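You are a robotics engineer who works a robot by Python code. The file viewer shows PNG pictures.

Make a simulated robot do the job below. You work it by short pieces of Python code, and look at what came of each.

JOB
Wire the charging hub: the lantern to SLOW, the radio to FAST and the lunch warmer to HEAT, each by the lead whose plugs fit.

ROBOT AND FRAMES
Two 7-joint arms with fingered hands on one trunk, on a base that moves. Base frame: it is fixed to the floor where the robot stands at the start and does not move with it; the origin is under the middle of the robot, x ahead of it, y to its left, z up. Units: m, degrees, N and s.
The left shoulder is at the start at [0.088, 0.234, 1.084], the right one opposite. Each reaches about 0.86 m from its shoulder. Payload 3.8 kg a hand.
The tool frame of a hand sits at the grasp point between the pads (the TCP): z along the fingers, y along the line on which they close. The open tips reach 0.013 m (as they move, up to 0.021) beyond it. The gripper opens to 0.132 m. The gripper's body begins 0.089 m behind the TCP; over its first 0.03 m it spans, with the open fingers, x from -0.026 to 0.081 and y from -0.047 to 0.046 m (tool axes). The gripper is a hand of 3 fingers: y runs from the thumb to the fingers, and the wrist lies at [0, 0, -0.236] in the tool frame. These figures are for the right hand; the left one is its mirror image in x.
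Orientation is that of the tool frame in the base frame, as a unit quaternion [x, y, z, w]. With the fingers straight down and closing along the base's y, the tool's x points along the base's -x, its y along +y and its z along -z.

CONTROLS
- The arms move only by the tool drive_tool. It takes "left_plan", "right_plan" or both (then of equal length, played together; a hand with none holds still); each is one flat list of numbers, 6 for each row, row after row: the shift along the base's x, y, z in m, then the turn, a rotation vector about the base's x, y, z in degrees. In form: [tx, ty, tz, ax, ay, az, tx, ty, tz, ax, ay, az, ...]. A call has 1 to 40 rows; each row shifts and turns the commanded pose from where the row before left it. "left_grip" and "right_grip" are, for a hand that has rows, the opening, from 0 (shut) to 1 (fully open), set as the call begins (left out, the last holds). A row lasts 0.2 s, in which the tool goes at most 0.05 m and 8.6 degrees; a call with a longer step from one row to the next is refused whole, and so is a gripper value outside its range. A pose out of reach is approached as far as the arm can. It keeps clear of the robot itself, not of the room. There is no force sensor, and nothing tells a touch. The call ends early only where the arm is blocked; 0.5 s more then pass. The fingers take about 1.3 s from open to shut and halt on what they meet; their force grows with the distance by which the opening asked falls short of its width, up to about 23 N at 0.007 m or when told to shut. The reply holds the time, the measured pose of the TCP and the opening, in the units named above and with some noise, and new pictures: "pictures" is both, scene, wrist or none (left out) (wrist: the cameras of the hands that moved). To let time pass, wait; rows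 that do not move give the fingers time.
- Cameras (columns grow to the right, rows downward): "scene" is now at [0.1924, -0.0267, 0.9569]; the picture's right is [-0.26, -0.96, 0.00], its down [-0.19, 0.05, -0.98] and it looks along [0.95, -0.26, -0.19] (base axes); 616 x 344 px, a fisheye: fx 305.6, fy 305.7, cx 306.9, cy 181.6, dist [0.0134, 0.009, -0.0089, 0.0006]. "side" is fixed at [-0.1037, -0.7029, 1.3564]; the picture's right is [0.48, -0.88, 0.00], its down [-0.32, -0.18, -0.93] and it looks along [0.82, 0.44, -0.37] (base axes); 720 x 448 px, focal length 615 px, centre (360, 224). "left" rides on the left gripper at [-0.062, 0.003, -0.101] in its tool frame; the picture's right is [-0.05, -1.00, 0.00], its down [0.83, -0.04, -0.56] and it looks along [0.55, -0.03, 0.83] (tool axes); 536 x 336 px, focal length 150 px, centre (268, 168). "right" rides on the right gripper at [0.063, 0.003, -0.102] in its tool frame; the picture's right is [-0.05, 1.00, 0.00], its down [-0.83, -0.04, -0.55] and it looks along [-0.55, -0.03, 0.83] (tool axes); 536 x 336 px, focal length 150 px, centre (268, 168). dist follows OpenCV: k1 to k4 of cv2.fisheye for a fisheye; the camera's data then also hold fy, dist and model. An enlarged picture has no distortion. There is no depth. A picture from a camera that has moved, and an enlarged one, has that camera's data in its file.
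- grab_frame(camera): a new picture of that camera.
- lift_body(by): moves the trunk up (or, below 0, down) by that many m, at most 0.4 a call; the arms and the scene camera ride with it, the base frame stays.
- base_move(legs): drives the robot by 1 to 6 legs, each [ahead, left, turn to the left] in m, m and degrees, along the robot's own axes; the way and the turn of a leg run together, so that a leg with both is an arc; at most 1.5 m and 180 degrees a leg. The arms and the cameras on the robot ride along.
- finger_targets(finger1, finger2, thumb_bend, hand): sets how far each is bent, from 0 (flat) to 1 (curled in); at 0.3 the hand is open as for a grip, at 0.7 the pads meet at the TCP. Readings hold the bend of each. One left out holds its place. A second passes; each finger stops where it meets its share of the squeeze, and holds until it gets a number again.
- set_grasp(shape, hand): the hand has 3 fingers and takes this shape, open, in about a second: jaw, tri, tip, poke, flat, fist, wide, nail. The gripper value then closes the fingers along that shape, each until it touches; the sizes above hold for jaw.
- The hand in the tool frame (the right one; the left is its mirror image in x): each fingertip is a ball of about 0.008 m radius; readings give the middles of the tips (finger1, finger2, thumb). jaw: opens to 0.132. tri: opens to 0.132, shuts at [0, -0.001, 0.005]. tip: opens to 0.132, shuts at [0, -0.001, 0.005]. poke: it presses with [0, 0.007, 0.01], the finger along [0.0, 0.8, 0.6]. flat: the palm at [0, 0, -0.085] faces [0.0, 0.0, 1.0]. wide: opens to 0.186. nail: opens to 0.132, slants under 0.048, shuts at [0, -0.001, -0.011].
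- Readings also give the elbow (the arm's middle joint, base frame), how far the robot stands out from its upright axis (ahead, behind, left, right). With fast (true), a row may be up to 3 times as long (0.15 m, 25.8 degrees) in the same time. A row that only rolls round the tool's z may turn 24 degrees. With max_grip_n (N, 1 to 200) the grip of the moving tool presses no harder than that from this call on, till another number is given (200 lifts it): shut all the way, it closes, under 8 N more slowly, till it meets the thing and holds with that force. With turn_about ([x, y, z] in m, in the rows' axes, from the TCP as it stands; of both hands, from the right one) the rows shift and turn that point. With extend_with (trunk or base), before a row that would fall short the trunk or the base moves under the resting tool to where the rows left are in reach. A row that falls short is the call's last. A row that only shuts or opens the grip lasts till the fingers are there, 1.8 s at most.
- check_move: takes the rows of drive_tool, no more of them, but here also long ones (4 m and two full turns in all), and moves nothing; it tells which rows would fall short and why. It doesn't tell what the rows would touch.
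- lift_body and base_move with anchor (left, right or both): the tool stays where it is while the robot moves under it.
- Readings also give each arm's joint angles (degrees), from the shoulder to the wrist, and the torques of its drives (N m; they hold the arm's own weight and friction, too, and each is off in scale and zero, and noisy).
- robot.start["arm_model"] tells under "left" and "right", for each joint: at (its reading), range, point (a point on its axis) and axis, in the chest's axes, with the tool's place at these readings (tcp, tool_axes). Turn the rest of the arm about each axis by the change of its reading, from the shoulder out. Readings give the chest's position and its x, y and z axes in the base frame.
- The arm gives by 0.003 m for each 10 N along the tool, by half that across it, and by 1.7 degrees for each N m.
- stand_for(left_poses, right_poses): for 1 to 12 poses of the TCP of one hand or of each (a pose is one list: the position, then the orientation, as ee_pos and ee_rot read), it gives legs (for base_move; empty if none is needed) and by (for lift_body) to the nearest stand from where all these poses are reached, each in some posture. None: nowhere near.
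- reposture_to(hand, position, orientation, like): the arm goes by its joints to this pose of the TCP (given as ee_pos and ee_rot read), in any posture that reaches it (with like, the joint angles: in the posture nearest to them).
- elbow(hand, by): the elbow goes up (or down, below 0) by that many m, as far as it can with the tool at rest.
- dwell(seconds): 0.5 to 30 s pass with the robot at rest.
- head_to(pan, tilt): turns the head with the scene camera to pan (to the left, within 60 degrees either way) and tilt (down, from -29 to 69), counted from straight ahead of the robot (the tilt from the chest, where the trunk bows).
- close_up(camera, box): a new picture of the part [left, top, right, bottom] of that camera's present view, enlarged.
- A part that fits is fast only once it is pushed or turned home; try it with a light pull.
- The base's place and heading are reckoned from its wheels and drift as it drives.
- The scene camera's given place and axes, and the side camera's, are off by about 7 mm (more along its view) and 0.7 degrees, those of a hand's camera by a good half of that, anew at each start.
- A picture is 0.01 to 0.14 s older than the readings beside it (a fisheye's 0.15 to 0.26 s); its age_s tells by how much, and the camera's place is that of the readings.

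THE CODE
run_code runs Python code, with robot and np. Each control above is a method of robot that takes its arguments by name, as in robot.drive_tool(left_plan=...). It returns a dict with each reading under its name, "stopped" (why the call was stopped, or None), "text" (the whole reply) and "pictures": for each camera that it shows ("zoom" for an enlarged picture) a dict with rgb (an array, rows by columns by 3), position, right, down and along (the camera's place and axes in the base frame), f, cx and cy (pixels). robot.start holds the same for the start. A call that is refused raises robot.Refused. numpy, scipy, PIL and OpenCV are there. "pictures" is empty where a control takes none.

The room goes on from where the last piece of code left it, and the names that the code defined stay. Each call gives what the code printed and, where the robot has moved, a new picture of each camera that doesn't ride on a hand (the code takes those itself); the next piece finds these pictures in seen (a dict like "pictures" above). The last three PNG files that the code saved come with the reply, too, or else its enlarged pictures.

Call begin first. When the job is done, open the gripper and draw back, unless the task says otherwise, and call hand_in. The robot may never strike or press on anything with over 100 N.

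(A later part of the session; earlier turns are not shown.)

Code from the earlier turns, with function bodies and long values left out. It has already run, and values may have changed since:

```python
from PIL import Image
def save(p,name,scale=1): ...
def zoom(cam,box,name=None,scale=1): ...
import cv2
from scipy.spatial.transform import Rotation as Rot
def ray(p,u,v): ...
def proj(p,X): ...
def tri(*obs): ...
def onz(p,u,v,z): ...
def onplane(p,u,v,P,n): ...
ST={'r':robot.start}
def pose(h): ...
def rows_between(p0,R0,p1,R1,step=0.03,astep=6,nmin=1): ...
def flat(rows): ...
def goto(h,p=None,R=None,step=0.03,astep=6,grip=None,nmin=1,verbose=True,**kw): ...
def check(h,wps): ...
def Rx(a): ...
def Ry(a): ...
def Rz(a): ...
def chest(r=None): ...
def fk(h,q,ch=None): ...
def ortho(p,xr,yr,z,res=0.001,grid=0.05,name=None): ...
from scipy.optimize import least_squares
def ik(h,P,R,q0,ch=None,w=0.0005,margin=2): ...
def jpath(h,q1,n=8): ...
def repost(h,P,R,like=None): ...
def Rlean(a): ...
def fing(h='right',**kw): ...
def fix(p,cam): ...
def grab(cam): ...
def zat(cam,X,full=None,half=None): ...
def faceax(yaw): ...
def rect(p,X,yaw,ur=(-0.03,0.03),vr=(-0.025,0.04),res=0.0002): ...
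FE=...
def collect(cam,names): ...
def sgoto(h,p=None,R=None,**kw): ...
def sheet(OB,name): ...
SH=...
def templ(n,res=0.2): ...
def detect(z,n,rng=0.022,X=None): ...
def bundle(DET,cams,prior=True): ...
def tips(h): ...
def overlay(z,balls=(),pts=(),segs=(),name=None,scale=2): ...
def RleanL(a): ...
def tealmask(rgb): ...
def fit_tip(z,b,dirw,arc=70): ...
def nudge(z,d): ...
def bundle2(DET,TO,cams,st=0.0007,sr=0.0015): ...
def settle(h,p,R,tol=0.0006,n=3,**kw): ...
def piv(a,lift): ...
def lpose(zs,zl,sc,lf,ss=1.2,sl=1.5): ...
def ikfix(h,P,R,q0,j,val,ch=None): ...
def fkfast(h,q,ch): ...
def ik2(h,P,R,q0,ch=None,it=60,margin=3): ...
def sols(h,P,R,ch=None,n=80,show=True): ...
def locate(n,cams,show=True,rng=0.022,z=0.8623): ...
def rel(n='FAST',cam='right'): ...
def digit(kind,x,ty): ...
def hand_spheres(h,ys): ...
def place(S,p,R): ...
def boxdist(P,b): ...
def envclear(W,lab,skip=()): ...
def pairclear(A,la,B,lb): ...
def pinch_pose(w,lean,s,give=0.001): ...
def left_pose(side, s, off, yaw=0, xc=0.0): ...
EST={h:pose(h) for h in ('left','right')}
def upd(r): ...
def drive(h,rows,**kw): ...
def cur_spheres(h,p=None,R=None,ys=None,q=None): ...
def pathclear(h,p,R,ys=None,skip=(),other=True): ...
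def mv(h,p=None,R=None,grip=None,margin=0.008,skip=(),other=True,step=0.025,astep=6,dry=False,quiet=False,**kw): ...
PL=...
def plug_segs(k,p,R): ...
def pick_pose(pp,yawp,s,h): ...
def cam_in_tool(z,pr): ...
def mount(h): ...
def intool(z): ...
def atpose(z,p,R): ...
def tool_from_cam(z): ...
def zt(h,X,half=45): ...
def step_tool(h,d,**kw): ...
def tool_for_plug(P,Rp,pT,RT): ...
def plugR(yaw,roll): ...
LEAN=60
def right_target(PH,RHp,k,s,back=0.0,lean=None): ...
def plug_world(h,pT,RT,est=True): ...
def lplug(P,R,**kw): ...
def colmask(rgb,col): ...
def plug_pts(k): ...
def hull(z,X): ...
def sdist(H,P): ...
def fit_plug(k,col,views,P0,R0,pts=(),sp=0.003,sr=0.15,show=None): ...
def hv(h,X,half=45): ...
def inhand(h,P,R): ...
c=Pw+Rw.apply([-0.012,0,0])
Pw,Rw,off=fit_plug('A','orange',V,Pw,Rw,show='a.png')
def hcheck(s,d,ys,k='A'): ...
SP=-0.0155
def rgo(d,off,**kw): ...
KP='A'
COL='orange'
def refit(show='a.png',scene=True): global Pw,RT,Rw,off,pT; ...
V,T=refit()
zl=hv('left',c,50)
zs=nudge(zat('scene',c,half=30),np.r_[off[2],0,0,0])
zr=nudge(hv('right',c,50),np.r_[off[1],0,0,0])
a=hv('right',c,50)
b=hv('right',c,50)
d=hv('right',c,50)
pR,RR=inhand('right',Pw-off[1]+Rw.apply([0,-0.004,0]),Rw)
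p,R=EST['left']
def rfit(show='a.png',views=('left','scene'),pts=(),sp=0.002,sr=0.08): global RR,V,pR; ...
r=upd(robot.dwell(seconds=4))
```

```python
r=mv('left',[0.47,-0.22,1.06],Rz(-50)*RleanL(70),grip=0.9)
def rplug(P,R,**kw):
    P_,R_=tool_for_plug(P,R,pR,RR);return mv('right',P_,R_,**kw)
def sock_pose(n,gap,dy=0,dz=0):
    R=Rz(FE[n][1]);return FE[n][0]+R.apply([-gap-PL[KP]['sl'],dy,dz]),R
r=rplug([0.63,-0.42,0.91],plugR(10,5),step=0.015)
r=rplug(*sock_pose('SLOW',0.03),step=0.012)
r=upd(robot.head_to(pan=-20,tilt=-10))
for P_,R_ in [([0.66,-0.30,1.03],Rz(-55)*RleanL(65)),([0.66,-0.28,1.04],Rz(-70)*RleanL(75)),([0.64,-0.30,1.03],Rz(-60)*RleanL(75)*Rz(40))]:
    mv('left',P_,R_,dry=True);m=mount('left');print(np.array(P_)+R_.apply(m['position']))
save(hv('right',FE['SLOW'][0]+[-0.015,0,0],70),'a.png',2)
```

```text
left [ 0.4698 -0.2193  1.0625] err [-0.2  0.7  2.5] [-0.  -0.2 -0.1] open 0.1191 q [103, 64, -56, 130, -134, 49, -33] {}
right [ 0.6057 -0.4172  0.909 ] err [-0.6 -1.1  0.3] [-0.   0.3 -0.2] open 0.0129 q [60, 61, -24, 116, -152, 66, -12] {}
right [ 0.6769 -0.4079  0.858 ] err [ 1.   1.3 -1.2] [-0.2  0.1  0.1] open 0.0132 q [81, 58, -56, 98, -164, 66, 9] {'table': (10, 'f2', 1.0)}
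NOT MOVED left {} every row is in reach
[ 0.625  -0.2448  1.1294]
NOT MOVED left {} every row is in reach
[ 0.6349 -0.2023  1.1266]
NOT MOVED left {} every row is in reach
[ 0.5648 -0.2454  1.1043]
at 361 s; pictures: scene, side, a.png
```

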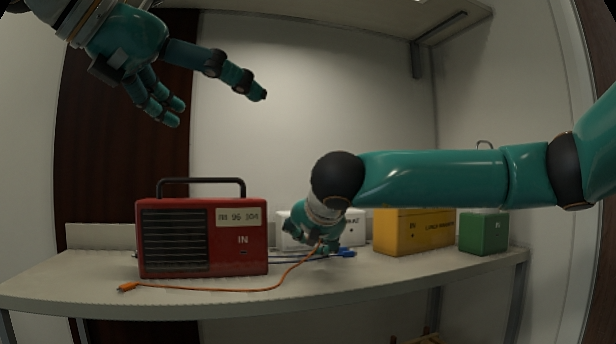

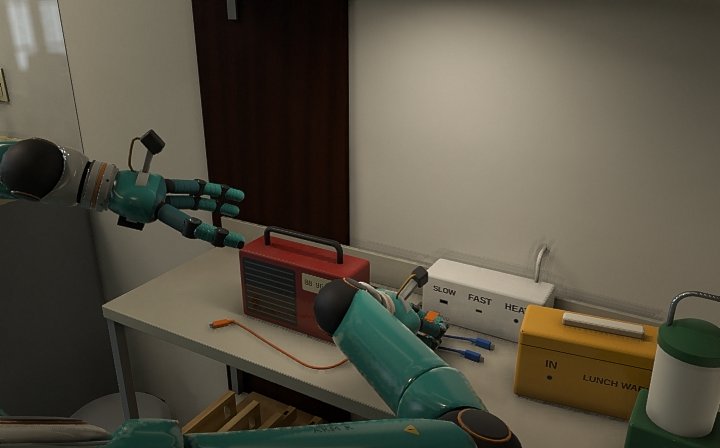

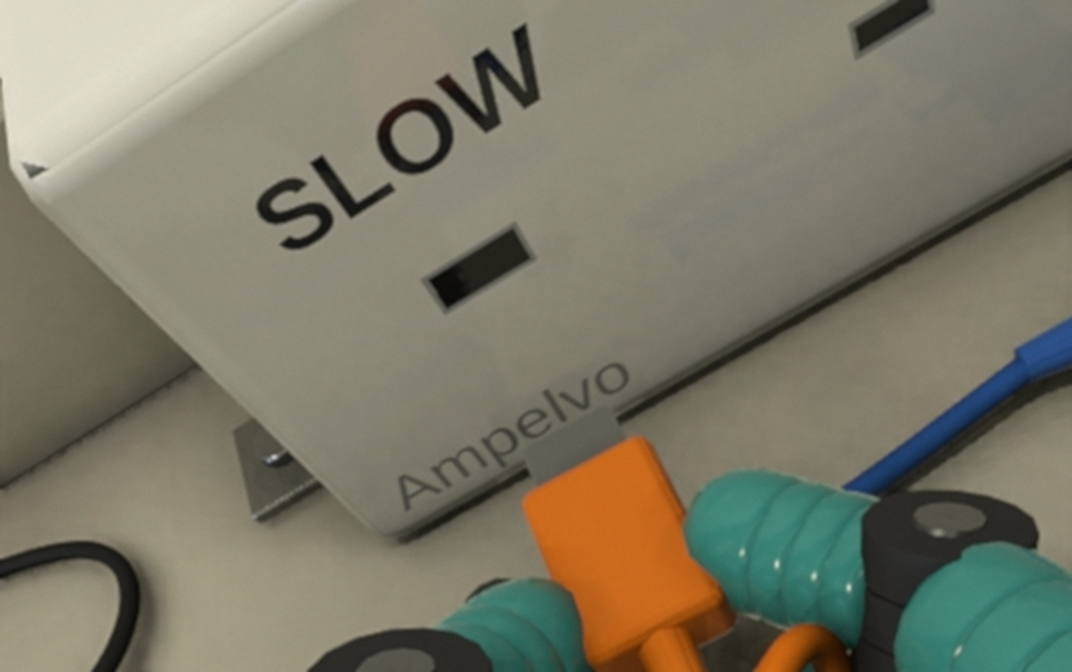

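```python
p,R=EST['right'];q0=np.array(ST['r']['right_joint angles']);print(ST['r']['right_elbow'])
for v in (-90,-75,-60,-45,-30):
    q,e,ok=ikfix('right',p+[0.03,0,0],R,q0,2,v);print(q.round(),round(e,3),fk('right',q)[2][3])
cands=[([0.66,-0.33,1.045],Rz(-55)*RleanL(85)*Rz(-60)),([0.67,-0.33,1.03],Rz(-55)*RleanL(75)*Rz(-45))]
for P_,R_ in cands:
    mv('left',P_,R_,grip=0.3,dry=True);m=mount('left');print(np.array(P_)+R_.apply(m['position']))
```

```text
[0.2779, -0.6078, 0.9845]
[ 105.   60.  -90.   90. -157.   56.   28.] 0.0 [ 0.3102 -0.5873  1.0745]
[  95.   59.  -75.   90. -159.   59.   19.] 0.0 [ 0.3024 -0.5949  1.0362]
[  86.   56.  -60.   90. -162.   62.    9.] 0.0 [ 0.2936 -0.5946  0.9948]
[  77.   50.  -45.   90. -166.   65.   -1.] 0.0 [ 0.2834 -0.5839  0.9501]
[  70.   42.  -30.   89. -171.   67.  -14.] 0.0 [ 0.2719 -0.5589  0.9034]
NOT MOVED left {'rhandle': (3, 'f2', 0.83)} every row is in reach
[ 0.6492 -0.2176  1.0824]
NOT MOVED left {'rhandle': (7, 'f2', 0.79)} every row is in reach
[ 0.6581 -0.2323  1.0968]
at 361 s; pictures: scene, side
```

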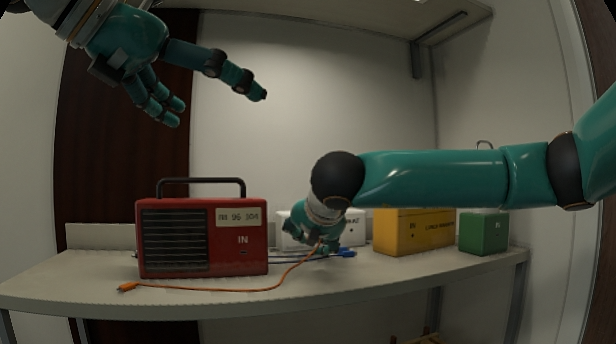

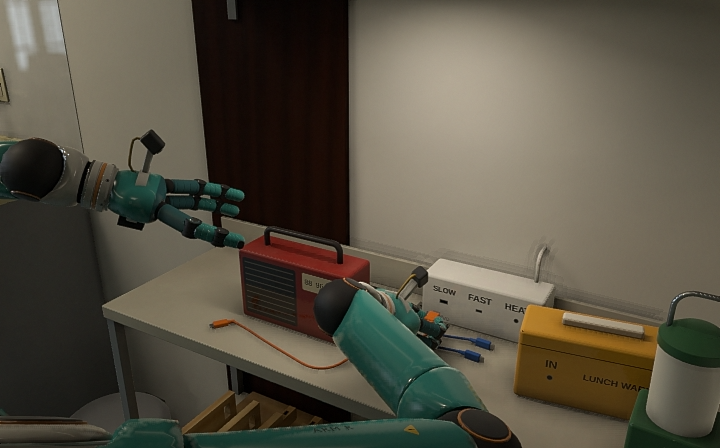

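```python
r=upd(robot.elbow(hand='right',by=0.07));print(r['right_joint angles'],r['right_elbow'])
r=mv('left',[0.60,-0.28,1.08],Rz(-55)*RleanL(68)*Rz(-25))
r=mv('left',[0.675,-0.325,1.045],Rz(-55)*RleanL(62)*Rz(-35))
r=upd(robot.dwell(seconds=0.5))
X=FE['SLOW'][0]
save(hv('left',X+[-0.015,0,0],45),'b.png',2);save(grab('left'),'a.png',1.5)
```

```text
[97.7, 63.0, -81.3, 98.1, -159.6, 61.5, 25.7] [0.2959, -0.6073, 1.0572]
left [ 0.6016 -0.2791  1.0808] err [1.6 0.9 0.8] [ 0.   0.2 -0.2] open 0.1191 q [110, 48, -58, 92, -108, 39, -44] {}
left [ 0.677  -0.3256  1.0457] err [ 2.  -0.6  0.7] [ 0.2  0.1 -0.1] open 0.1191 q [114, 31, -59, 60, -95, 42, -58] {}
at 365 s; pictures: scene, side, b.png, a.png
```

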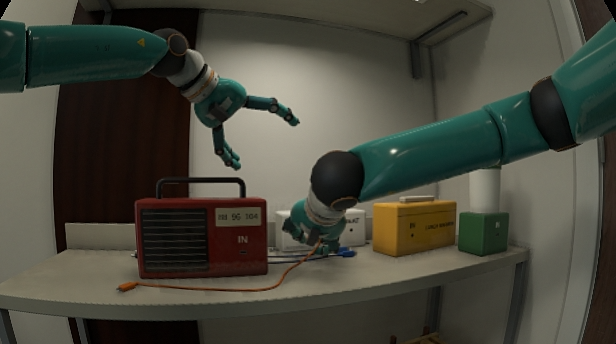

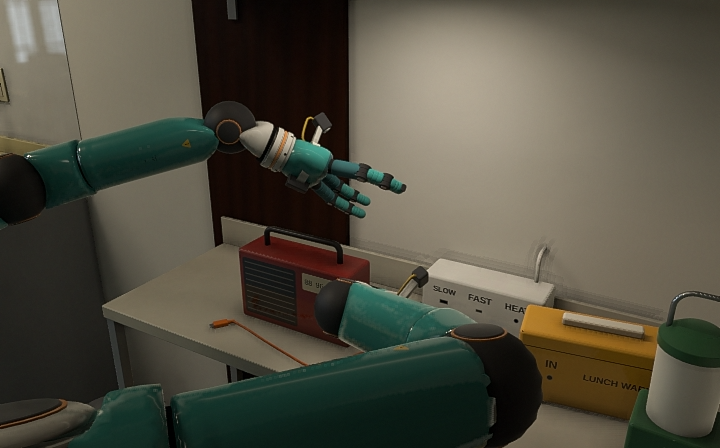

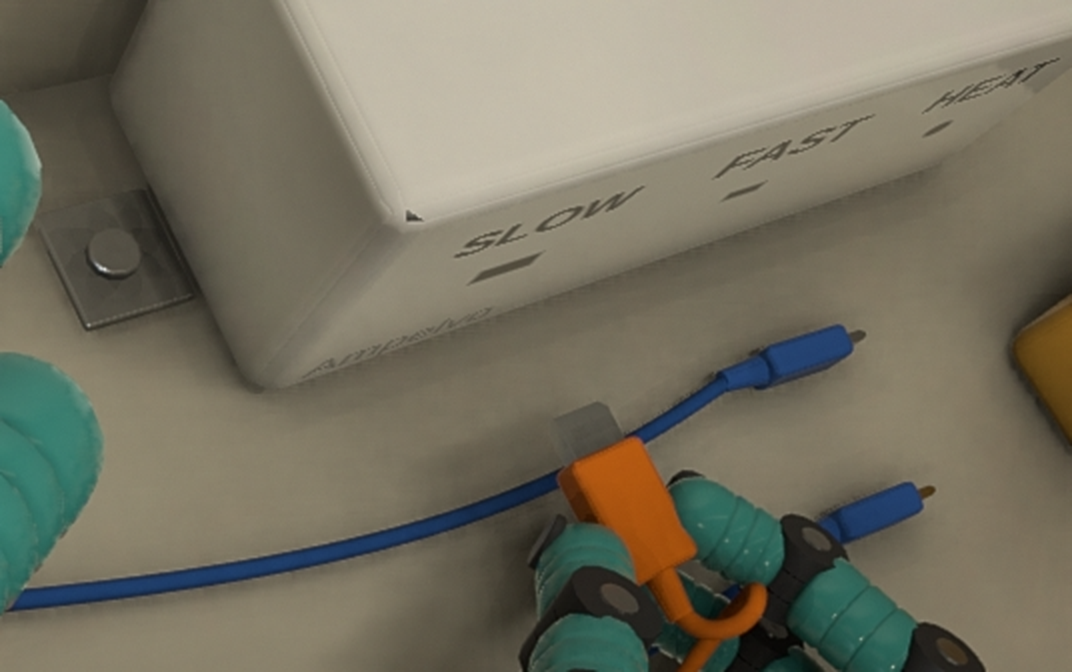

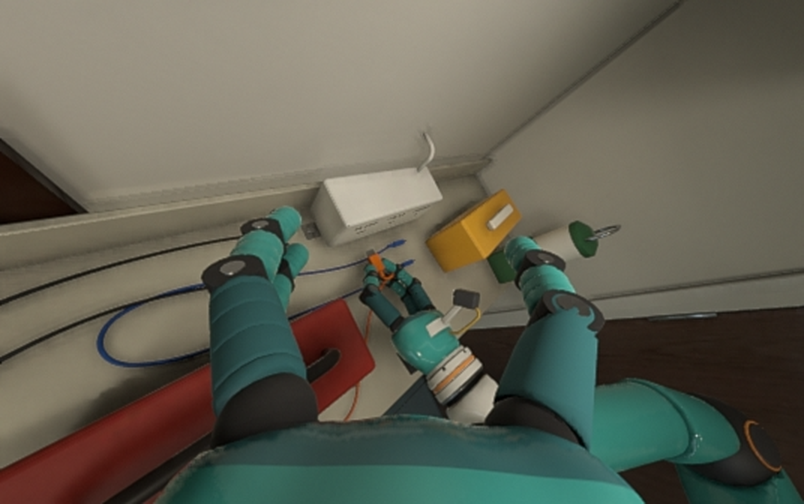

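```python
REF={}
def shift_to(z,X,uv):
    o,d=ray(z,*uv);e=(X-o)-d*((X-o)@d);return nudge(z,np.r_[e,0,0,0]),e
def gray(im): return im.astype(np.float32).mean(2)
def make_ref(n,z):
    uv,s,o=detect(z,n,0.012);z,e=shift_to(z,FE[n][0],uv)
    hw=0.02 if n in ('SLOW','FAST','HEAT') else 0.012
    REF[n]=(cv2.GaussianBlur(gray(rect(z,FE[n][0],FE[n][1],(-hw,hw),(0.011,0.029))),(0,0),1.0),hw);print('ref',n,round(s,2),(e*1000).round(1))
def pin(z,n):
    T,hw=REF[n];g=0.007
    im=gray(rect(z,FE[n][0],FE[n][1],(-hw-g,hw+g),(0.011-g,0.029+g)))
    m=cv2.matchTemplate(im,T,cv2.TM_CCOEFF_NORMED);_,s,_,(j,i)=cv2.minMaxLoc(m);dj=di=0
    if 0<j<m.shape[1]-1: dj=0.5*(m[i,j-1]-m[i,j+1])/(m[i,j-1]-2*m[i,j]+m[i,j+1])
    if 0<i<m.shape[0]-1: di=0.5*(m[i-1,j]-m[i+1,j])/(m[i-1,j]-2*m[i,j]+m[i+1,j])
    du=(j+dj)*0.0002-g;dv=g-(i+di)*0.0002;e1,e2=faceax(FE[n][1]);Xl=FE[n][0]+0.02*e2
    z2,e=shift_to(z,Xl,proj(z,Xl+du*e1+dv*e2));return z2,e,s
def measure(n,cams=('right','left'),show='a.png',sp=0.002,sr=0.04,update=True):
    global pR,RR,V
    Pw,Rw=plug_world('right',pR,RR);c=0.5*(Pw+Rw.apply([-0.012,0,0]))+0.5*(FE[n][0]+[0,0,0.012]);V=[];es=[]
    for cam in cams:
        z=hv(cam,c,62 if cam=='right' else 45) if cam in ('left','right') else zat(cam,c,half=30 if cam=='scene' else 60)
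        z,e,s=pin(z,n);es.append(e);V.append((z,0.00012));print('  ',cam,'pin',round(s,2),(e*1000).round(1),end='')
    print()
    P,R,_=fit_plug(KP,COL,V,Pw+es[0],Rw,sp=sp,sr=sr)
    Rs=Rz(FE[n][1]);tip=Rs.inv().apply(P+R.apply([PL[KP]['sl'],0,0])-FE[n][0]);ang=(Rs.inv()*R).as_rotvec(degrees=True)
    p2,R2=inhand('right',P-es[0],R)
    print('tip in socket frame (in, left, up) mm',(tip*1000).round(2),'roll,pitch,yaw',ang.round(1),'| in hand',(p2*1000).round(1),'turned',(RR.inv()*R2).as_rotvec(degrees=True).round(1),'| tq',ST['r']['right_joint torques'])
    if update: pR,RR=p2,R2
    if show:
        ims=[];e1,e2=faceax(FE[n][1]);k,w,h=SH[n][:3];w/=2000;h/=2000;X=FE[n][0]
        box=[X+a*w*e1+b*h*e2 for a,b in [(1,1),(-1,1),(-1,-1),(1,-1)]]
        for z,_ in V:
            sc=2.6 if z['cam']=='right' else 3.5
            for draw in (0,1):
                im=overlay(z,segs=(plug_segs(KP,P,R)[12:] if not PL[KP].get('round') else [(P+R.apply([-0.03,0,0]),P+R.apply([PL[KP]['sl'],0,0]))])+list(zip(box,box[1:]+box[:1])) if draw else (),scale=sc)
                if draw:
                    for Xp in plug_pts(KP)[:(3 if PL[KP].get('round') else 2)]: cv2.polylines(im,[(hull(z,P+R.apply(Xp))*sc).astype(np.int32)],True,(0,255,255),1,cv2.LINE_AA)
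                cc=(proj(z,0.5*X+0.5*(P+R.apply([-0.008,0,0])))*sc).astype(int);hh=260;x0=int(np.clip(cc[0]-hh,0,im.shape[1]-2*hh));y0=int(np.clip(cc[1]-hh,0,im.shape[0]-2*hh))
                ims.append(im[y0:y0+2*hh,x0:x0+2*hh])
        Image.fromarray(np.hstack([np.vstack(ims[i:i+2]) for i in range(0,len(ims),2)])).save(show)
    return tip,ang
def correct(n,tip,ang,gap,turn=True,**kw):
    Rs=Rz(FE[n][1]);d=Rs.apply(np.array([-gap,0,0])-tip);rv=-Rs.apply(ang) if turn else np.zeros(3)
    p,R=EST['right'];tw=p+R.apply(pR+RR.apply([PL[KP]['sl'],0,0]));Q=Rot.from_rotvec(rv,degrees=True)
    return drive('right',rows_between(p,R,tw+d+Q.apply(p-tw),Q*R,0.004,2),**kw)
make_ref('SLOW',hv('right',FE['SLOW'][0]+[0,0,0.01],45))
tip,ang=measure('SLOW')
r=correct('SLOW',tip,ang,0.007);r=upd(robot.dwell(seconds=0.5))
tip,ang=measure('SLOW');print(r['right_joint angles'])
```

```text
ref SLOW 0.98 [-0.4 -2.6 -0.8]
   right pin 0.68 [-0.3 -2.6 -0.8]   left pin 0.94 [ 0.4  0.6 -0.3]
tip in socket frame (in, left, up) mm [-29.43  -1.89  -2.4 ] roll,pitch,yaw [-0.6 -0.4  0.8] | in hand [13.2  0.  20.5] turned [-0.5 -0.5  0.7] | tq [16.38, 6.44, 6.32, 0.27, -0.66, 0.06, 0.07]
   right pin 0.94 [-0.1 -2.6 -0.3]   left pin 0.9 [ 0.4  0.7 -0.3]
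tip in socket frame (in, left, up) mm [-6.23  0.71  1.33] roll,pitch,yaw [-0.2 -0.7  0.2] | in hand [13.3 -0.1 20.5] turned [-0.2 -0.7  0.1] | tq [17.23, 6.23, 6.29, 0.09, -0.71, 0.04, 0.11]
[99.5, 60.2, -81.4, 91.8, -156.9, 59.4, 23.8]
at 367 s; pictures: scene, side, a.png
```

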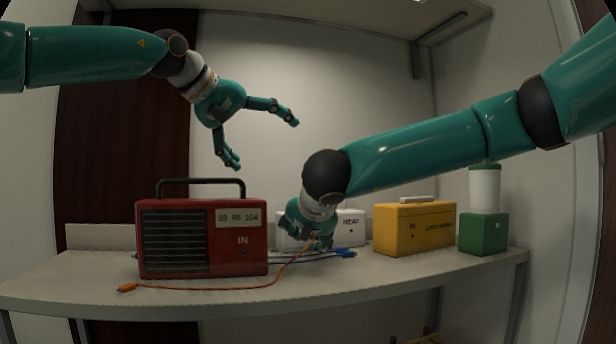

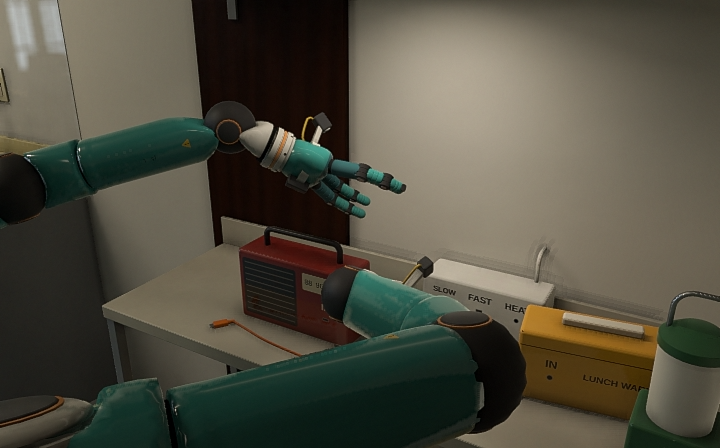

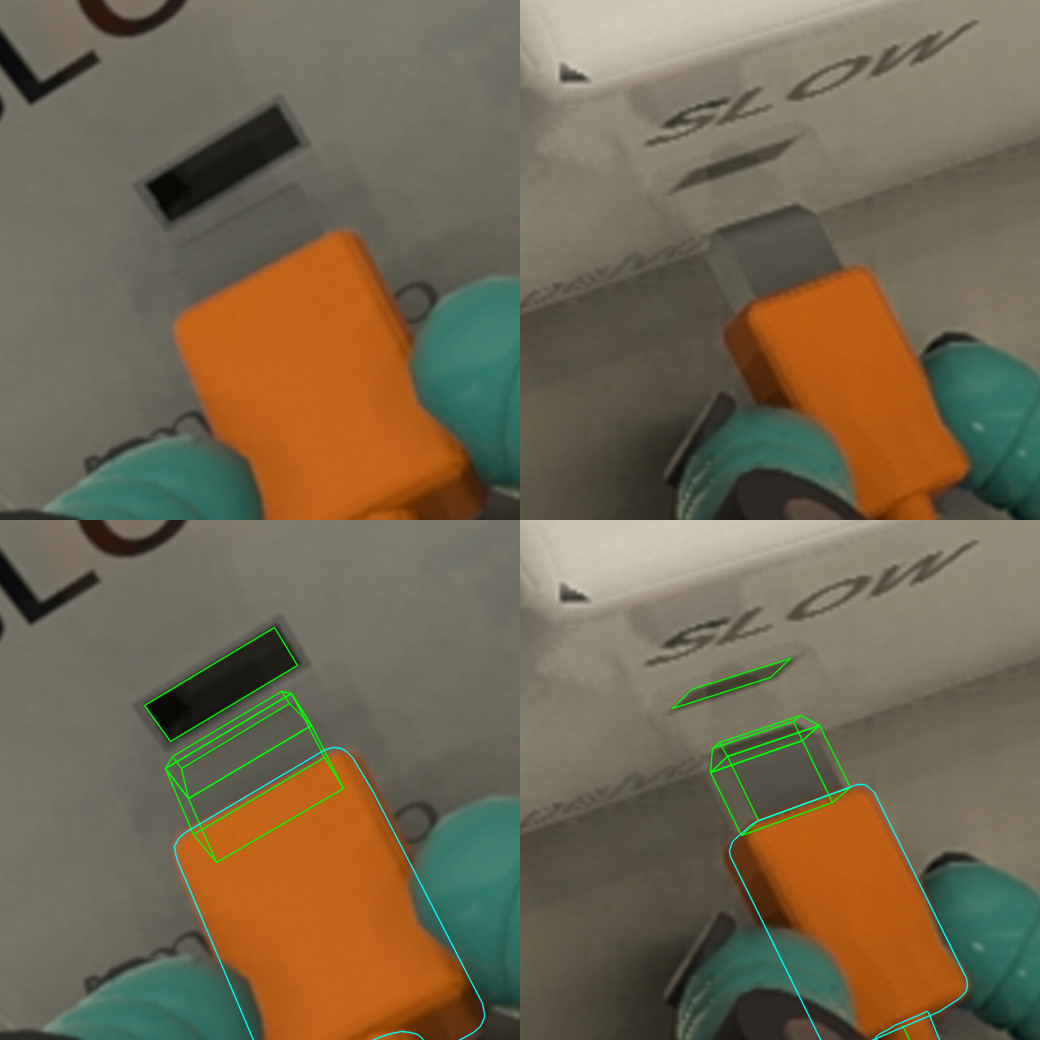

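```python
def fit_plug(k,col,views,P0,R0,pts=(),sp=0.003,sr=0.15,show=None,dims=False):
    m0=dict(PL[k]);body,rel,shell=plug_pts(k);data=[];nv=len(views)
    for z,sg in views:
        m=colmask(z['rgb'],col).astype(np.uint8);m=cv2.morphologyEx(m,cv2.MORPH_CLOSE,np.ones((3,3),np.uint8))
        a=z['rgb'].astype(int);occ=tealmask(z['rgb'])|((a.max(2)<38)&(m==0));occ=cv2.dilate(occ.astype(np.uint8),np.ones((9,9),np.uint8))>0
        C=np.vstack([c[:,0] for c in cv2.findContours(m,cv2.RETR_EXTERNAL,cv2.CHAIN_APPROX_NONE)[0]]);C=C[(C[:,0]>1)&(C[:,1]>1)&(C[:,0]<m.shape[1]-2)&(C[:,1]<m.shape[0]-2)]
        sc=((P0-z['position'])@z['along'])/z['f']*1000
        d=np.minimum(sdist(hull(z,P0+R0.apply(body)),C),sdist(hull(z,P0+R0.apply(rel)),C))*sc;C=C[d<4.5][::(2 if sc<0.2 else 1)]
        data.append((C+0.5,occ[C[:,1],C[:,0]],sc))
    def unpack(x):
        return P0+x[:3],Rot.from_rotvec(x[3:6])*R0,[nudge(z,np.r_[x[6+3*i:9+3*i],0,0,0]) for i,(z,sg) in enumerate(views)]
    def f(x,fs):
        P,R,Z=unpack(x);out=[];b,rl,sh=body,rel,shell
        if dims:
            for j,kk in enumerate('LWT'): PL[k][kk]=m0[kk]+x[6+4*nv+j]
            b,rl,sh=plug_pts(k);out+=list(x[6+4*nv:]/0.001)
        for i,(z,(C,oc,sc)) in enumerate(zip(Z,data)):
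            d=np.minimum(sdist(hull(z,P+R.apply(b)),C),sdist(hull(z,P+R.apply(rl)),C))*sc+0.5*sc+x[6+3*nv+i]*1000
            ins=sdist(hull(z,P+R.apply(sh)),C)*sc<0.4
            d=np.where(oc|ins,np.maximum(d,0),d);out+=list(np.sign(d)*np.sqrt(np.log1p((d/fs)**2))*0.45)
        for i,X,u,v in pts: out+=list((proj(Z[i],P+R.apply(X))-[u,v])*data[i][2]/0.15)
        out+=list(x[:3]/sp)+list(x[3:6]/sr)+list(x[6+3*nv:6+4*nv]/0.0002)
        for i,(z,sg) in enumerate(views): out+=list(x[6+3*i:9+3*i]/max(sg,1e-5))
        return np.array(out)
    x=np.zeros(6+4*nv+(3 if dims else 0));xs=np.full(len(x),0.001);xs[3:6]=0.05
    for fs in (2.5,1.0,0.4,0.2): x=least_squares(f,x,args=(fs,),x_scale=xs,max_nfev=12).x
    if dims: f(x,1);print('dims',{kk:round(PL[k][kk]*1000,2) for kk in 'LWT'},'bias',(x[6+3*nv:6+4*nv]*1000).round(2))
    P,R,Z=unpack(x);body,rel,shell=plug_pts(k)
    if show:
        ims=[]
        for z in Z:
            im=overlay(z,segs=plug_segs(k,P,R)[12:] if not PL[k].get('round') else (),scale=1.5)
            for X in (body,rel)+((shell,) if PL[k].get('round') else ()): cv2.polylines(im,[(hull(z,P+R.apply(X))*1.5).astype(np.int32)],True,(0,255,255),1,cv2.LINE_AA)
            c=(proj(z,P+R.apply([-0.012,0,0]))*1.5).astype(int);hh=250;x0=int(np.clip(c[0]-hh,0,im.shape[1]-2*hh));y0=int(np.clip(c[1]-hh,0,im.shape[0]-2*hh))
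            ims.append(im[y0:y0+2*hh,x0:x0+2*hh])
        Image.fromarray(np.hstack(ims)).save(show)
    return P,R,[x[6+3*i:9+3*i] for i in range(nv)]
def measure(n,cams=('right','left'),show='a.png',sp=0.002,sr=0.04,update=True,dims=False):
    global pR,RR,V,PM
    Pw,Rw=plug_world('right',pR,RR);c=Pw+Rw.apply([-0.010,0,0]);V=[];es=[]
    for cam in cams:
        g=(lambda X:hv(cam,X,45)) if cam in ('left','right') else (lambda X:zat(cam,X,half=26 if cam=='scene' else 60))
        z,e,s=pin(g(FE[n][0]+[0,0,0.02]),n);z=nudge(g(c),np.r_[e,0,0,0]);es.append(e);V.append((z,0.00012));print('  ',cam,'pin',round(s,2),(e*1000).round(1),end='')
    print()
    P,R,_=fit_plug(KP,COL,V,Pw+es[0],Rw,sp=sp,sr=sr,dims=dims);PM=(P,R)
    Rs=Rz(FE[n][1]);tip=Rs.inv().apply(P+R.apply([PL[KP]['sl'],0,0])-FE[n][0]);ang=(Rs.inv()*R).as_rotvec(degrees=True)
    p2,R2=inhand('right',P-es[0],R)
    print('tip (in, left, up) mm',(tip*1000).round(2),'roll,pitch,yaw',ang.round(1),'| in hand',(p2*1000).round(1),'turned',(RR.inv()*R2).as_rotvec(degrees=True).round(1),'| tq',ST['r']['right_joint torques'])
    if update: pR,RR=p2,R2
    if show:
        ims=[];e1,e2=faceax(FE[n][1]);k,w,h=SH[n][:3];w/=2000;h/=2000;X=FE[n][0]
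        box=[X+a*w*e1+b*h*e2 for a,b in [(1,1),(-1,1),(-1,-1),(1,-1)]] if k=='r' else [X+w*np.cos(a)*e1+w*np.sin(a)*e2 for a in np.arange(0,6.28,0.4)]
        for z,_ in V:
            sc=float(np.clip(12.5*((P-z['position'])@z['along'])*1000/z['f'],1.6,5))
            for draw in (0,1):
                im=overlay(z,segs=(plug_segs(KP,P,R)[12:] if not PL[KP].get('round') else [])+list(zip(box,box[1:]+box[:1])) if draw else (),scale=sc)
                if draw:
                    for Xp in plug_pts(KP)[:(3 if PL[KP].get('round') else 2)]: cv2.polylines(im,[(hull(z,P+R.apply(Xp))*sc).astype(np.int32)],True,(0,255,255),1,cv2.LINE_AA)
                cc=(proj(z,0.3*X+0.7*(P+R.apply([-0.012,0,0])))*sc).astype(int);hh=260;x0=int(np.clip(cc[0]-hh,0,im.shape[1]-2*hh));y0=int(np.clip(cc[1]-hh,0,im.shape[0]-2*hh))
                ims.append(im[y0:y0+2*hh,x0:x0+2*hh])
        Image.fromarray(np.hstack([np.vstack(ims[i:i+2]) for i in range(0,len(ims),2)])).save(show)
    return tip,ang
tip,ang=measure('SLOW',dims=True,sr=0.08)
```

```text
right pin 0.97 [-0.1 -2.6 -0.3]   left pin 0.9 [ 0.5  0.7 -0.3]
dims {'L': np.float64(25.68), 'W': np.float64(16.41), 'T': np.float64(7.82)} bias [-0.11 -0.24]
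tip (in, left, up) mm [-6.14  0.73  0.38] roll,pitch,yaw [2.  1.1 0.2] | in hand [12.8  0.1 20.9] turned [ 2.2  1.7 -0. ] | tq [17.23, 6.23, 6.29, 0.09, -0.71, 0.04, 0.11]
at 367 s; pictures: a.png
```

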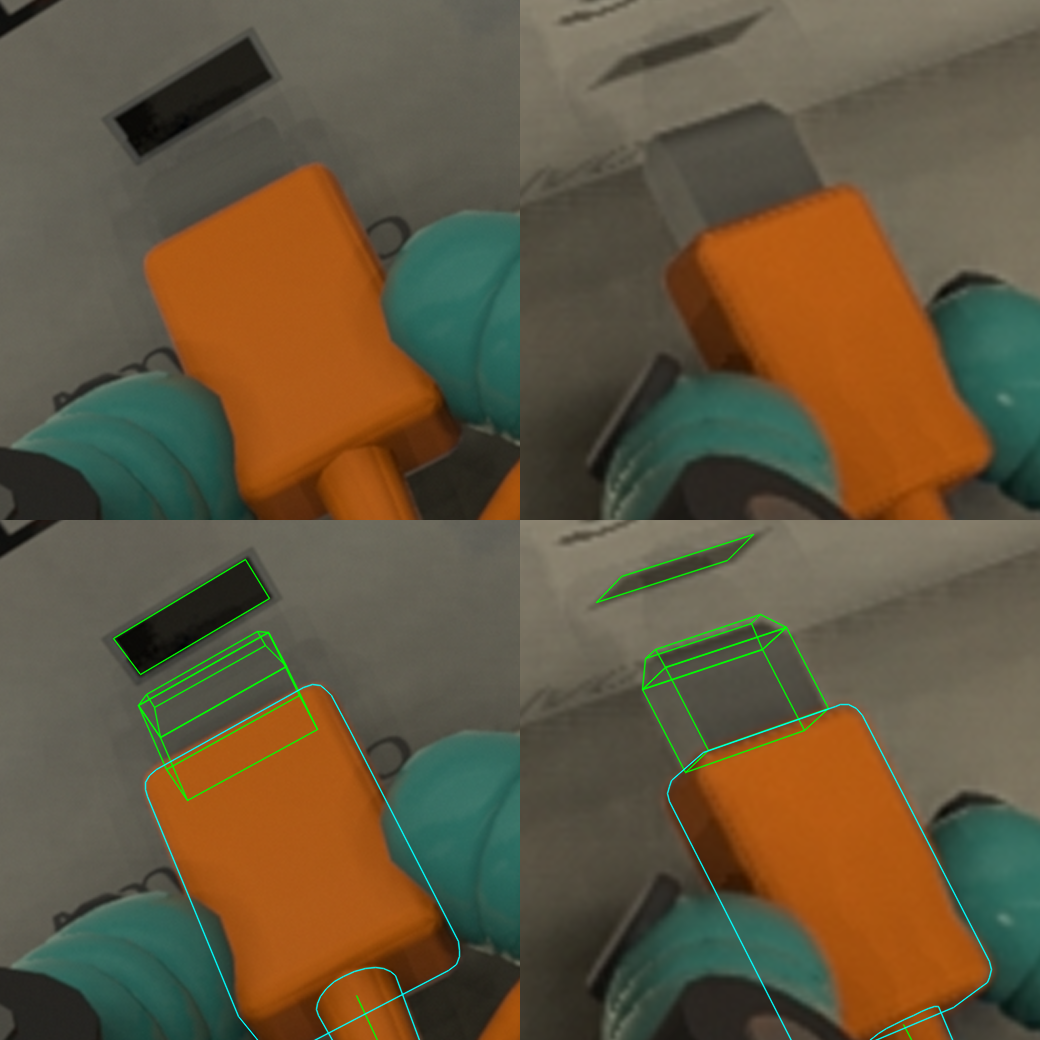

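```python
PL['A']['sl']=0.009;tip=tip-[0.0005,0,0]
r=correct('SLOW',tip,ang*0.6,0.0035);r=upd(robot.dwell(seconds=0.5));tip,ang=measure('SLOW',show=None)
r=correct('SLOW',tip*[1,0.7,0.7],ang,0.001,turn=False);r=upd(robot.dwell(seconds=0.5));tip,ang=measure('SLOW')
```

```text
right pin 0.96 [-0.4 -2.9 -0.7]   left pin 0.86 [ 0.5  0.7 -0.4]
tip (in, left, up) mm [-3.99 -0.71 -0.27] roll,pitch,yaw [1.8 0.9 0.1] | in hand [12.8  0.1 20.7] turned [1.  0.4 0.1] | tq [17.56, 5.63, 6.25, 0.1, -0.65, 0.05, 0.07]
   right pin 0.97 [-0.6 -2.6 -0.8]   left pin 0.83 [ 0.5  0.7 -0.4]
tip (in, left, up) mm [-0.97  0.01 -0.38] roll,pitch,yaw [1.6 0.7 0. ] | in hand [12.7  0.1 21.1] turned [-0.2 -0.1 -0. ] | tq [17.2, 6.41, 6.21, 0.19, -0.66, 0.06, 0.06]
at 370 s; pictures: scene, side, a.png
```

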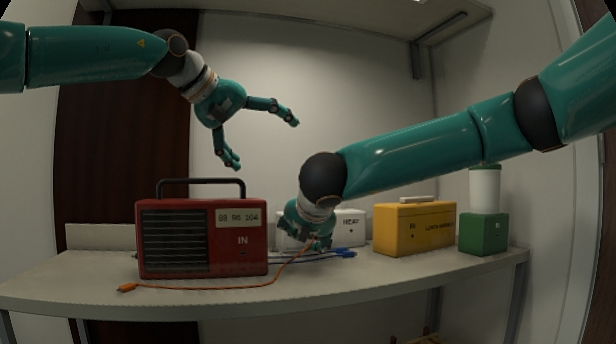

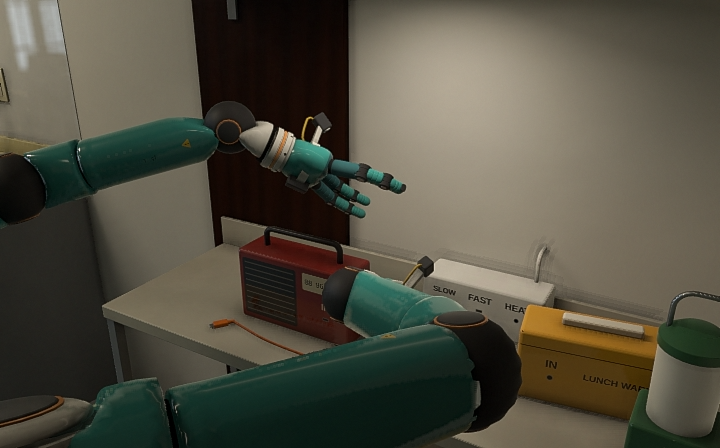

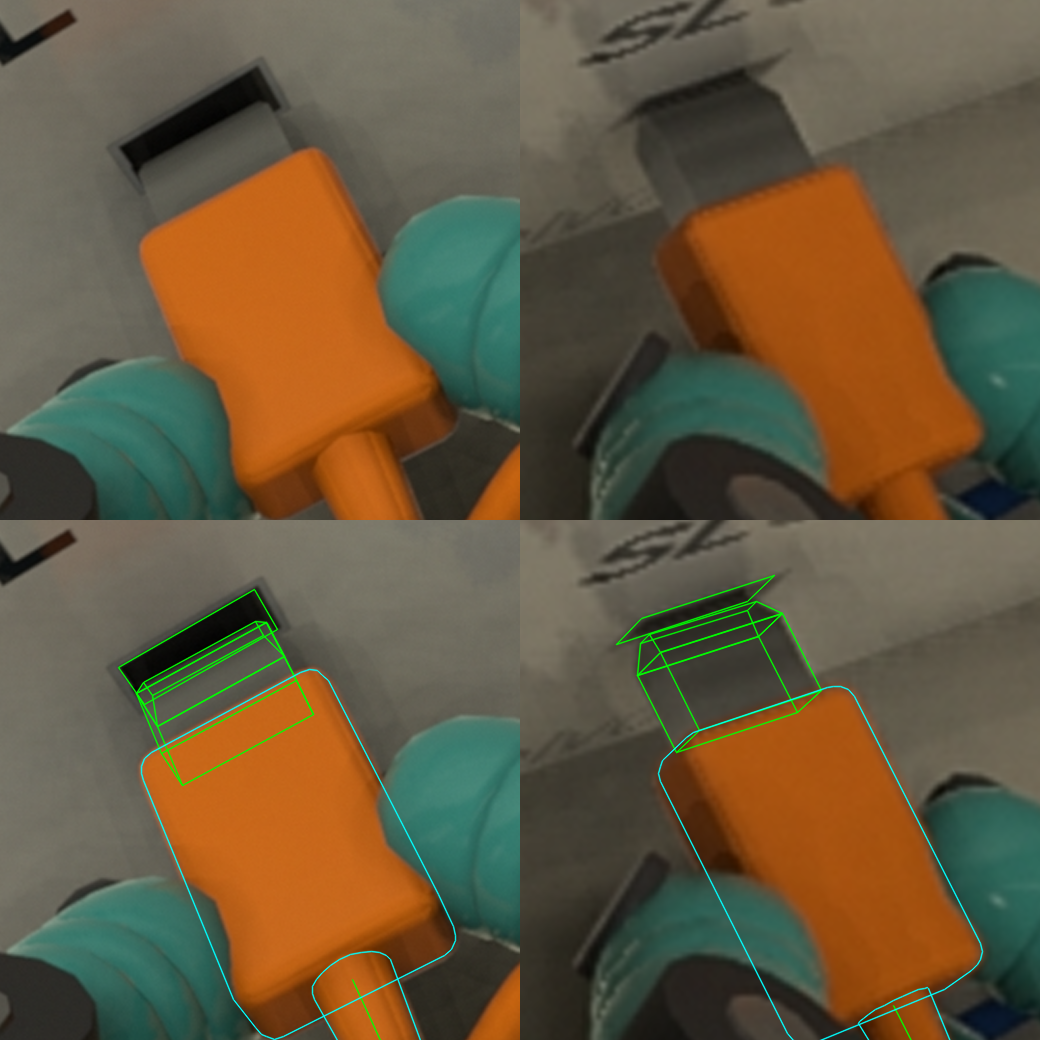

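```python
def force(tq0,X,h='right'):
    q=ST['r'][h+'_joint angles'];p,Rm,pts,axs=fkfast(h,q,chest());J=np.cross(axs,X-pts)
    w=1/np.array([0.5,0.5,0.2,0.2,0.05,0.04,0.04]);d=np.array(ST['r'][h+'_joint torques'])-tq0
    return np.linalg.lstsq(J*w[:,None],d*w,rcond=None)[0]
def push(n,d,dy=0,dz=0,show=None,cams=('right','left')):
    Rs=Rz(FE[n][1]);r=drive('right',[list(Rs.apply([d/2,dy/2,dz/2]))+[0,0,0]]*2);r=upd(robot.dwell(seconds=0.5))
    out=measure(n,cams,show=show);print('   force by hand (in,left,up) N',Rs.inv().apply(force(TQ0,FE[n][0])).round(1),'tips',(np.array(r['right_fingertips'])*1000).round(1)[[0,2]].tolist());return out
TQ0=np.array(ST['r']['right_joint torques'])
r=correct('SLOW',tip*[1,0.7,0.7],ang*0.7,0.0005)
tip,ang=push('SLOW',0.002);tip,ang=push('SLOW',0.002,show='a.png')
```

```text
right pin 0.96 [-0.4 -2.6 -0.6]   left pin 0.83 [ 0.4  0.7 -0.4]
tip (in, left, up) mm [ 0.73 -0.22  0.48] roll,pitch,yaw [ 0.5 -0.6  0.1] | in hand [12.9  0.4 20.7] turned [ 0.  -0.8  0.2] | tq [17.83, 6.11, 6.33, -0.21, -0.79, -0.05, 0.05]
   force by hand (in,left,up) N [ 2.   0.1 -0.3] tips [[11.6, 18.2, 6.0], [-0.1, -7.4, 2.4]]
   right pin 0.95 [-0.7 -2.6 -0.9]   left pin 0.82 [ 0.3  0.6 -0.3]
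tip (in, left, up) mm [ 1.71 -0.19  0.58] roll,pitch,yaw [ 0.6 -0.5  0.2] | in hand [13.1  0.7 20. ] turned [0.1 0.  0.1] | tq [18.3, 5.82, 6.52, -0.38, -0.89, -0.13, 0.04]
   force by hand (in,left,up) N [ 3.   0.3 -0.2] tips [[12.0, 18.8, 5.7], [-0.1, -7.4, 2.4]]
at 372 s; pictures: scene, side, a.png
```

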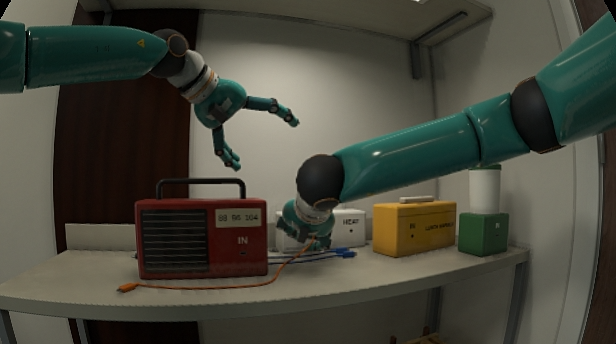

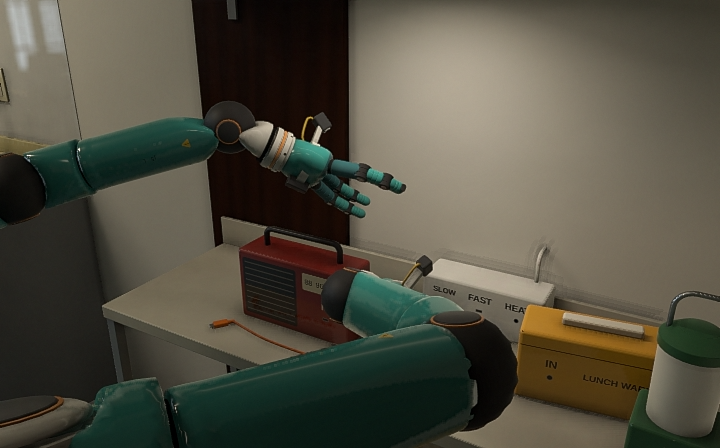

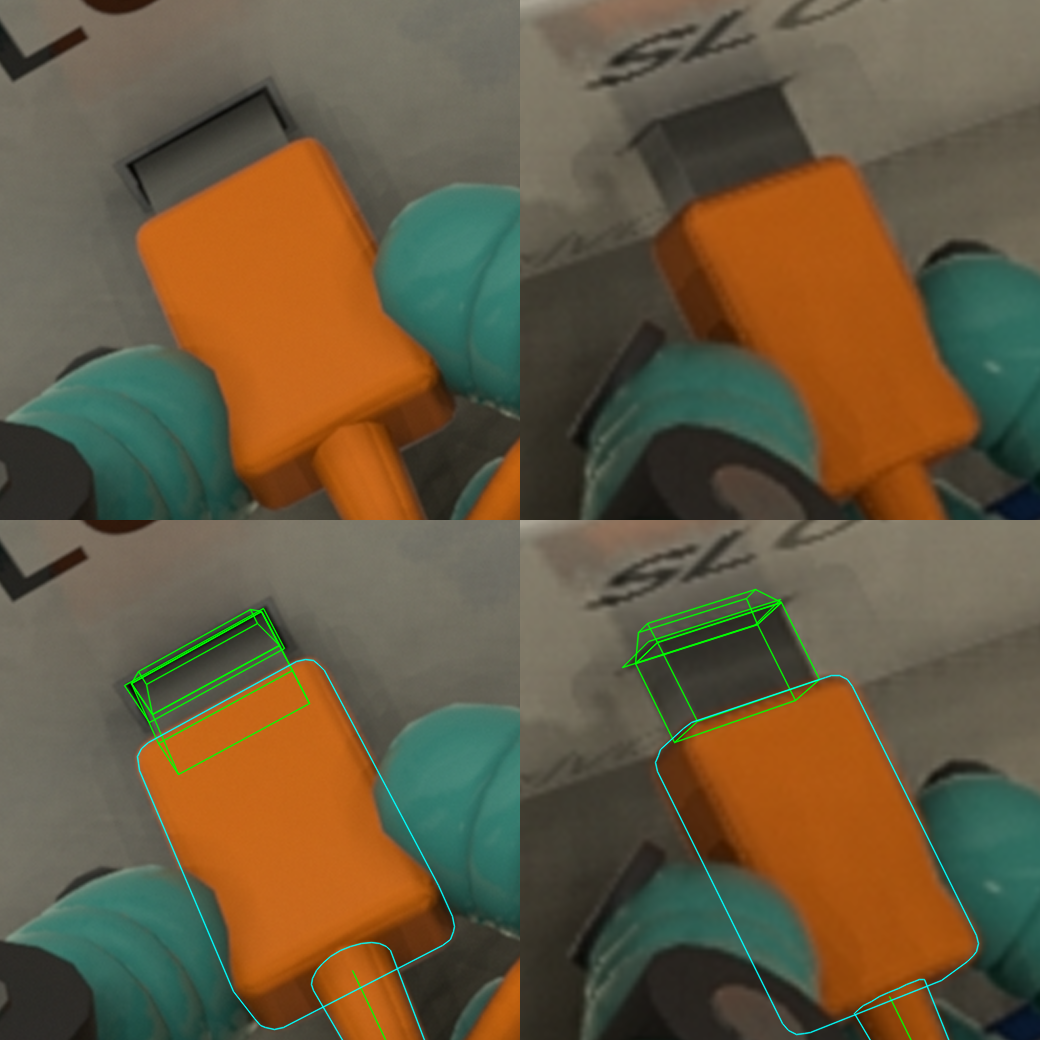

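```python
for i in range(4):
    tip,ang=push('SLOW',0.002,dz=-0.0002,show='a.png')
    if abs(ang).max()>5 or force(TQ0,FE['SLOW'][0])[0]>14: break
```

```text
right pin 0.94 [-0.7 -2.4 -0.9]   left pin 0.82 [ 0.2  0.5 -0.3]
tip (in, left, up) mm [ 2.55 -0.11  0.64] roll,pitch,yaw [ 1.  -0.3  1.1] | in hand [13.2  1.  18.8] turned [0.5 0.2 0.9] | tq [18.82, 6.11, 6.76, -0.85, -1.1, -0.22, 0.03]
   force by hand (in,left,up) N [ 5.3  0.3 -0.3] tips [[12.0, 18.8, 5.7], [-0.5, -6.6, 2.1]]
   right pin 0.93 [-0.9 -2.4 -1.1]   left pin 0.82 [ 0.1  0.4 -0.3]
tip (in, left, up) mm [ 3.54 -0.11  0.6 ] roll,pitch,yaw [ 1.3 -1.2  2.4] | in hand [13.2  1.1 18.2] turned [ 0.3 -0.9  1.3] | tq [19.16, 6.2, 6.93, -1.49, -1.25, -0.26, 0.03]
   force by hand (in,left,up) N [ 7.7  0.1 -0.7] tips [[11.5, 20.3, 6.4], [0.1, -4.9, 1.9]]
   right pin 0.91 [-1.3 -2.4 -1.5]   left pin 0.81 [-0.1  0.4 -0.3]
tip (in, left, up) mm [ 3.95 -0.11  0.61] roll,pitch,yaw [ 1.2 -2.   2.8] | in hand [13.4  1.2 17.6] turned [-0.  -0.8  0.4] | tq [19.19, 6.33, 6.94, -1.81, -1.34, -0.31, 0.03]
   force by hand (in,left,up) N [ 9.3  0.1 -1. ] tips [[11.5, 20.3, 6.4], [0.2, -4.8, 1.2]]
   right pin 0.89 [-1.1 -2.  -1.3]   left pin 0.8 [-0.2  0.3 -0.2]
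tip (in, left, up) mm [ 4.28 -0.11  0.71] roll,pitch,yaw [ 1.6 -1.7  2.7] | in hand [13.4  1.8 16.9] turned [0.4 0.3 0. ] | tq [19.9, 6.64, 7.21, -1.94, -1.48, -0.48, 0.01]
   force by hand (in,left,up) N [10.7  0.4 -1. ] tips [[11.5, 20.3, 6.4], [0.2, -4.8, 1.2]]
at 377 s; pictures: scene, side, a.png
```

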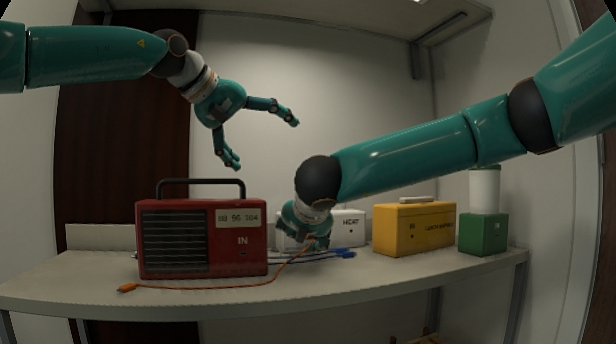

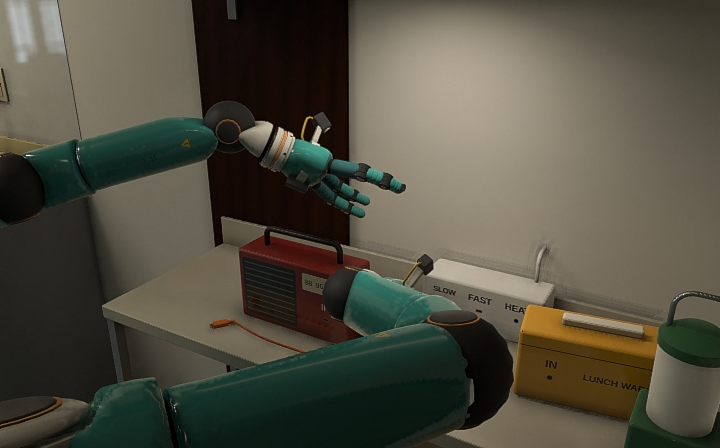

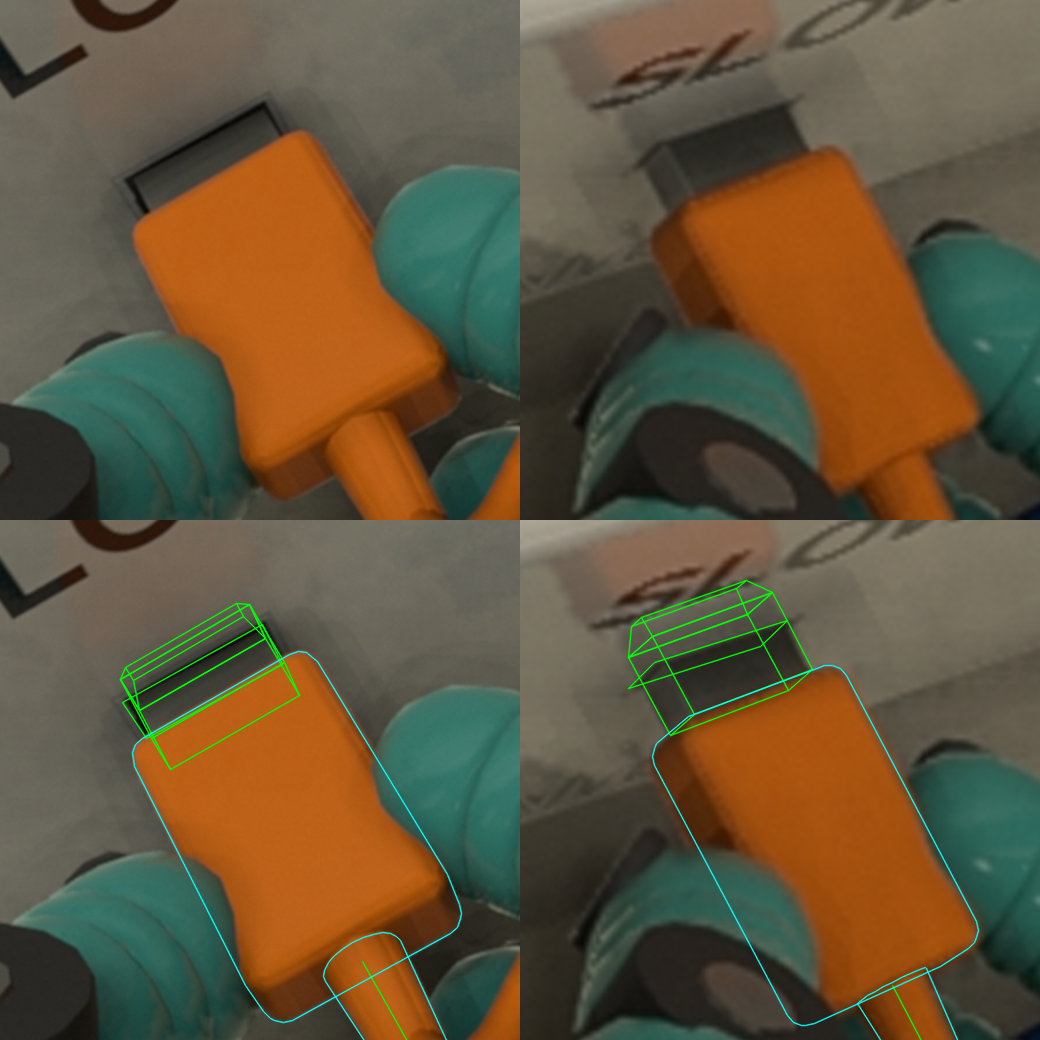

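```python
tip,ang=push('SLOW',0.0,dy=0.0013,dz=0.0008)
for i in range(3):
    tip,ang=push('SLOW',0.002,dy=np.clip(np.radians(ang[2])*0.022,-0.001,0.001),dz=np.clip(-np.radians(ang[1])*0.022,-0.001,0.001),show='a.png')
    if abs(ang).max()>5 or force(TQ0,FE['SLOW'][0])[0]>18 or tip[0]>0.0082: break
```

```text
right pin 0.93 [-0.9 -2.8 -1.1]   left pin 0.8 [-0.2  0.2 -0.2]
tip (in, left, up) mm [ 4.33 -0.06  0.81] roll,pitch,yaw [ 2.1 -1.4  2.7] | in hand [13.   2.2 17.4] turned [ 0.4  0.2 -0.1] | tq [19.97, 5.89, 7.27, -1.83, -1.51, -0.57, 0.01]
   force by hand (in,left,up) N [10.9  0.8 -0.9] tips [[12.3, 20.9, 6.6], [0.1, -4.1, 0.4]]
   right pin 0.91 [-1.  -2.9 -1.2]   left pin 0.79 [-0.2  0.2 -0.2]
tip (in, left, up) mm [4.97 0.   0.82] roll,pitch,yaw [2.7 0.1 3.4] | in hand [12.5  2.7 17. ] turned [0.7 1.5 0.7] | tq [20.41, 6.15, 7.44, -2.01, -1.63, -0.59, 0.0]
   force by hand (in,left,up) N [11.5  0.7 -0.7] tips [[12.3, 20.9, 6.6], [0.1, -4.1, 0.4]]
   right pin 0.96 [-0.5 -2.9 -0.5]   left pin 0.78 [-0.1  0.2 -0.2]
tip (in, left, up) mm [8.43 0.31 0.92] roll,pitch,yaw [ 2.7 -0.6  2.8] | in hand [12.3  3.  18.1] turned [-0.1 -0.7 -0.5] | tq [20.16, 5.46, 7.28, -1.35, -1.46, -0.72, 0.0]
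   force by hand (in,left,up) N [10.1  1.4 -0.8] tips [[12.3, 20.9, 6.6], [0.1, -4.1, 0.4]]
at 380 s; pictures: scene, side, a.png
```

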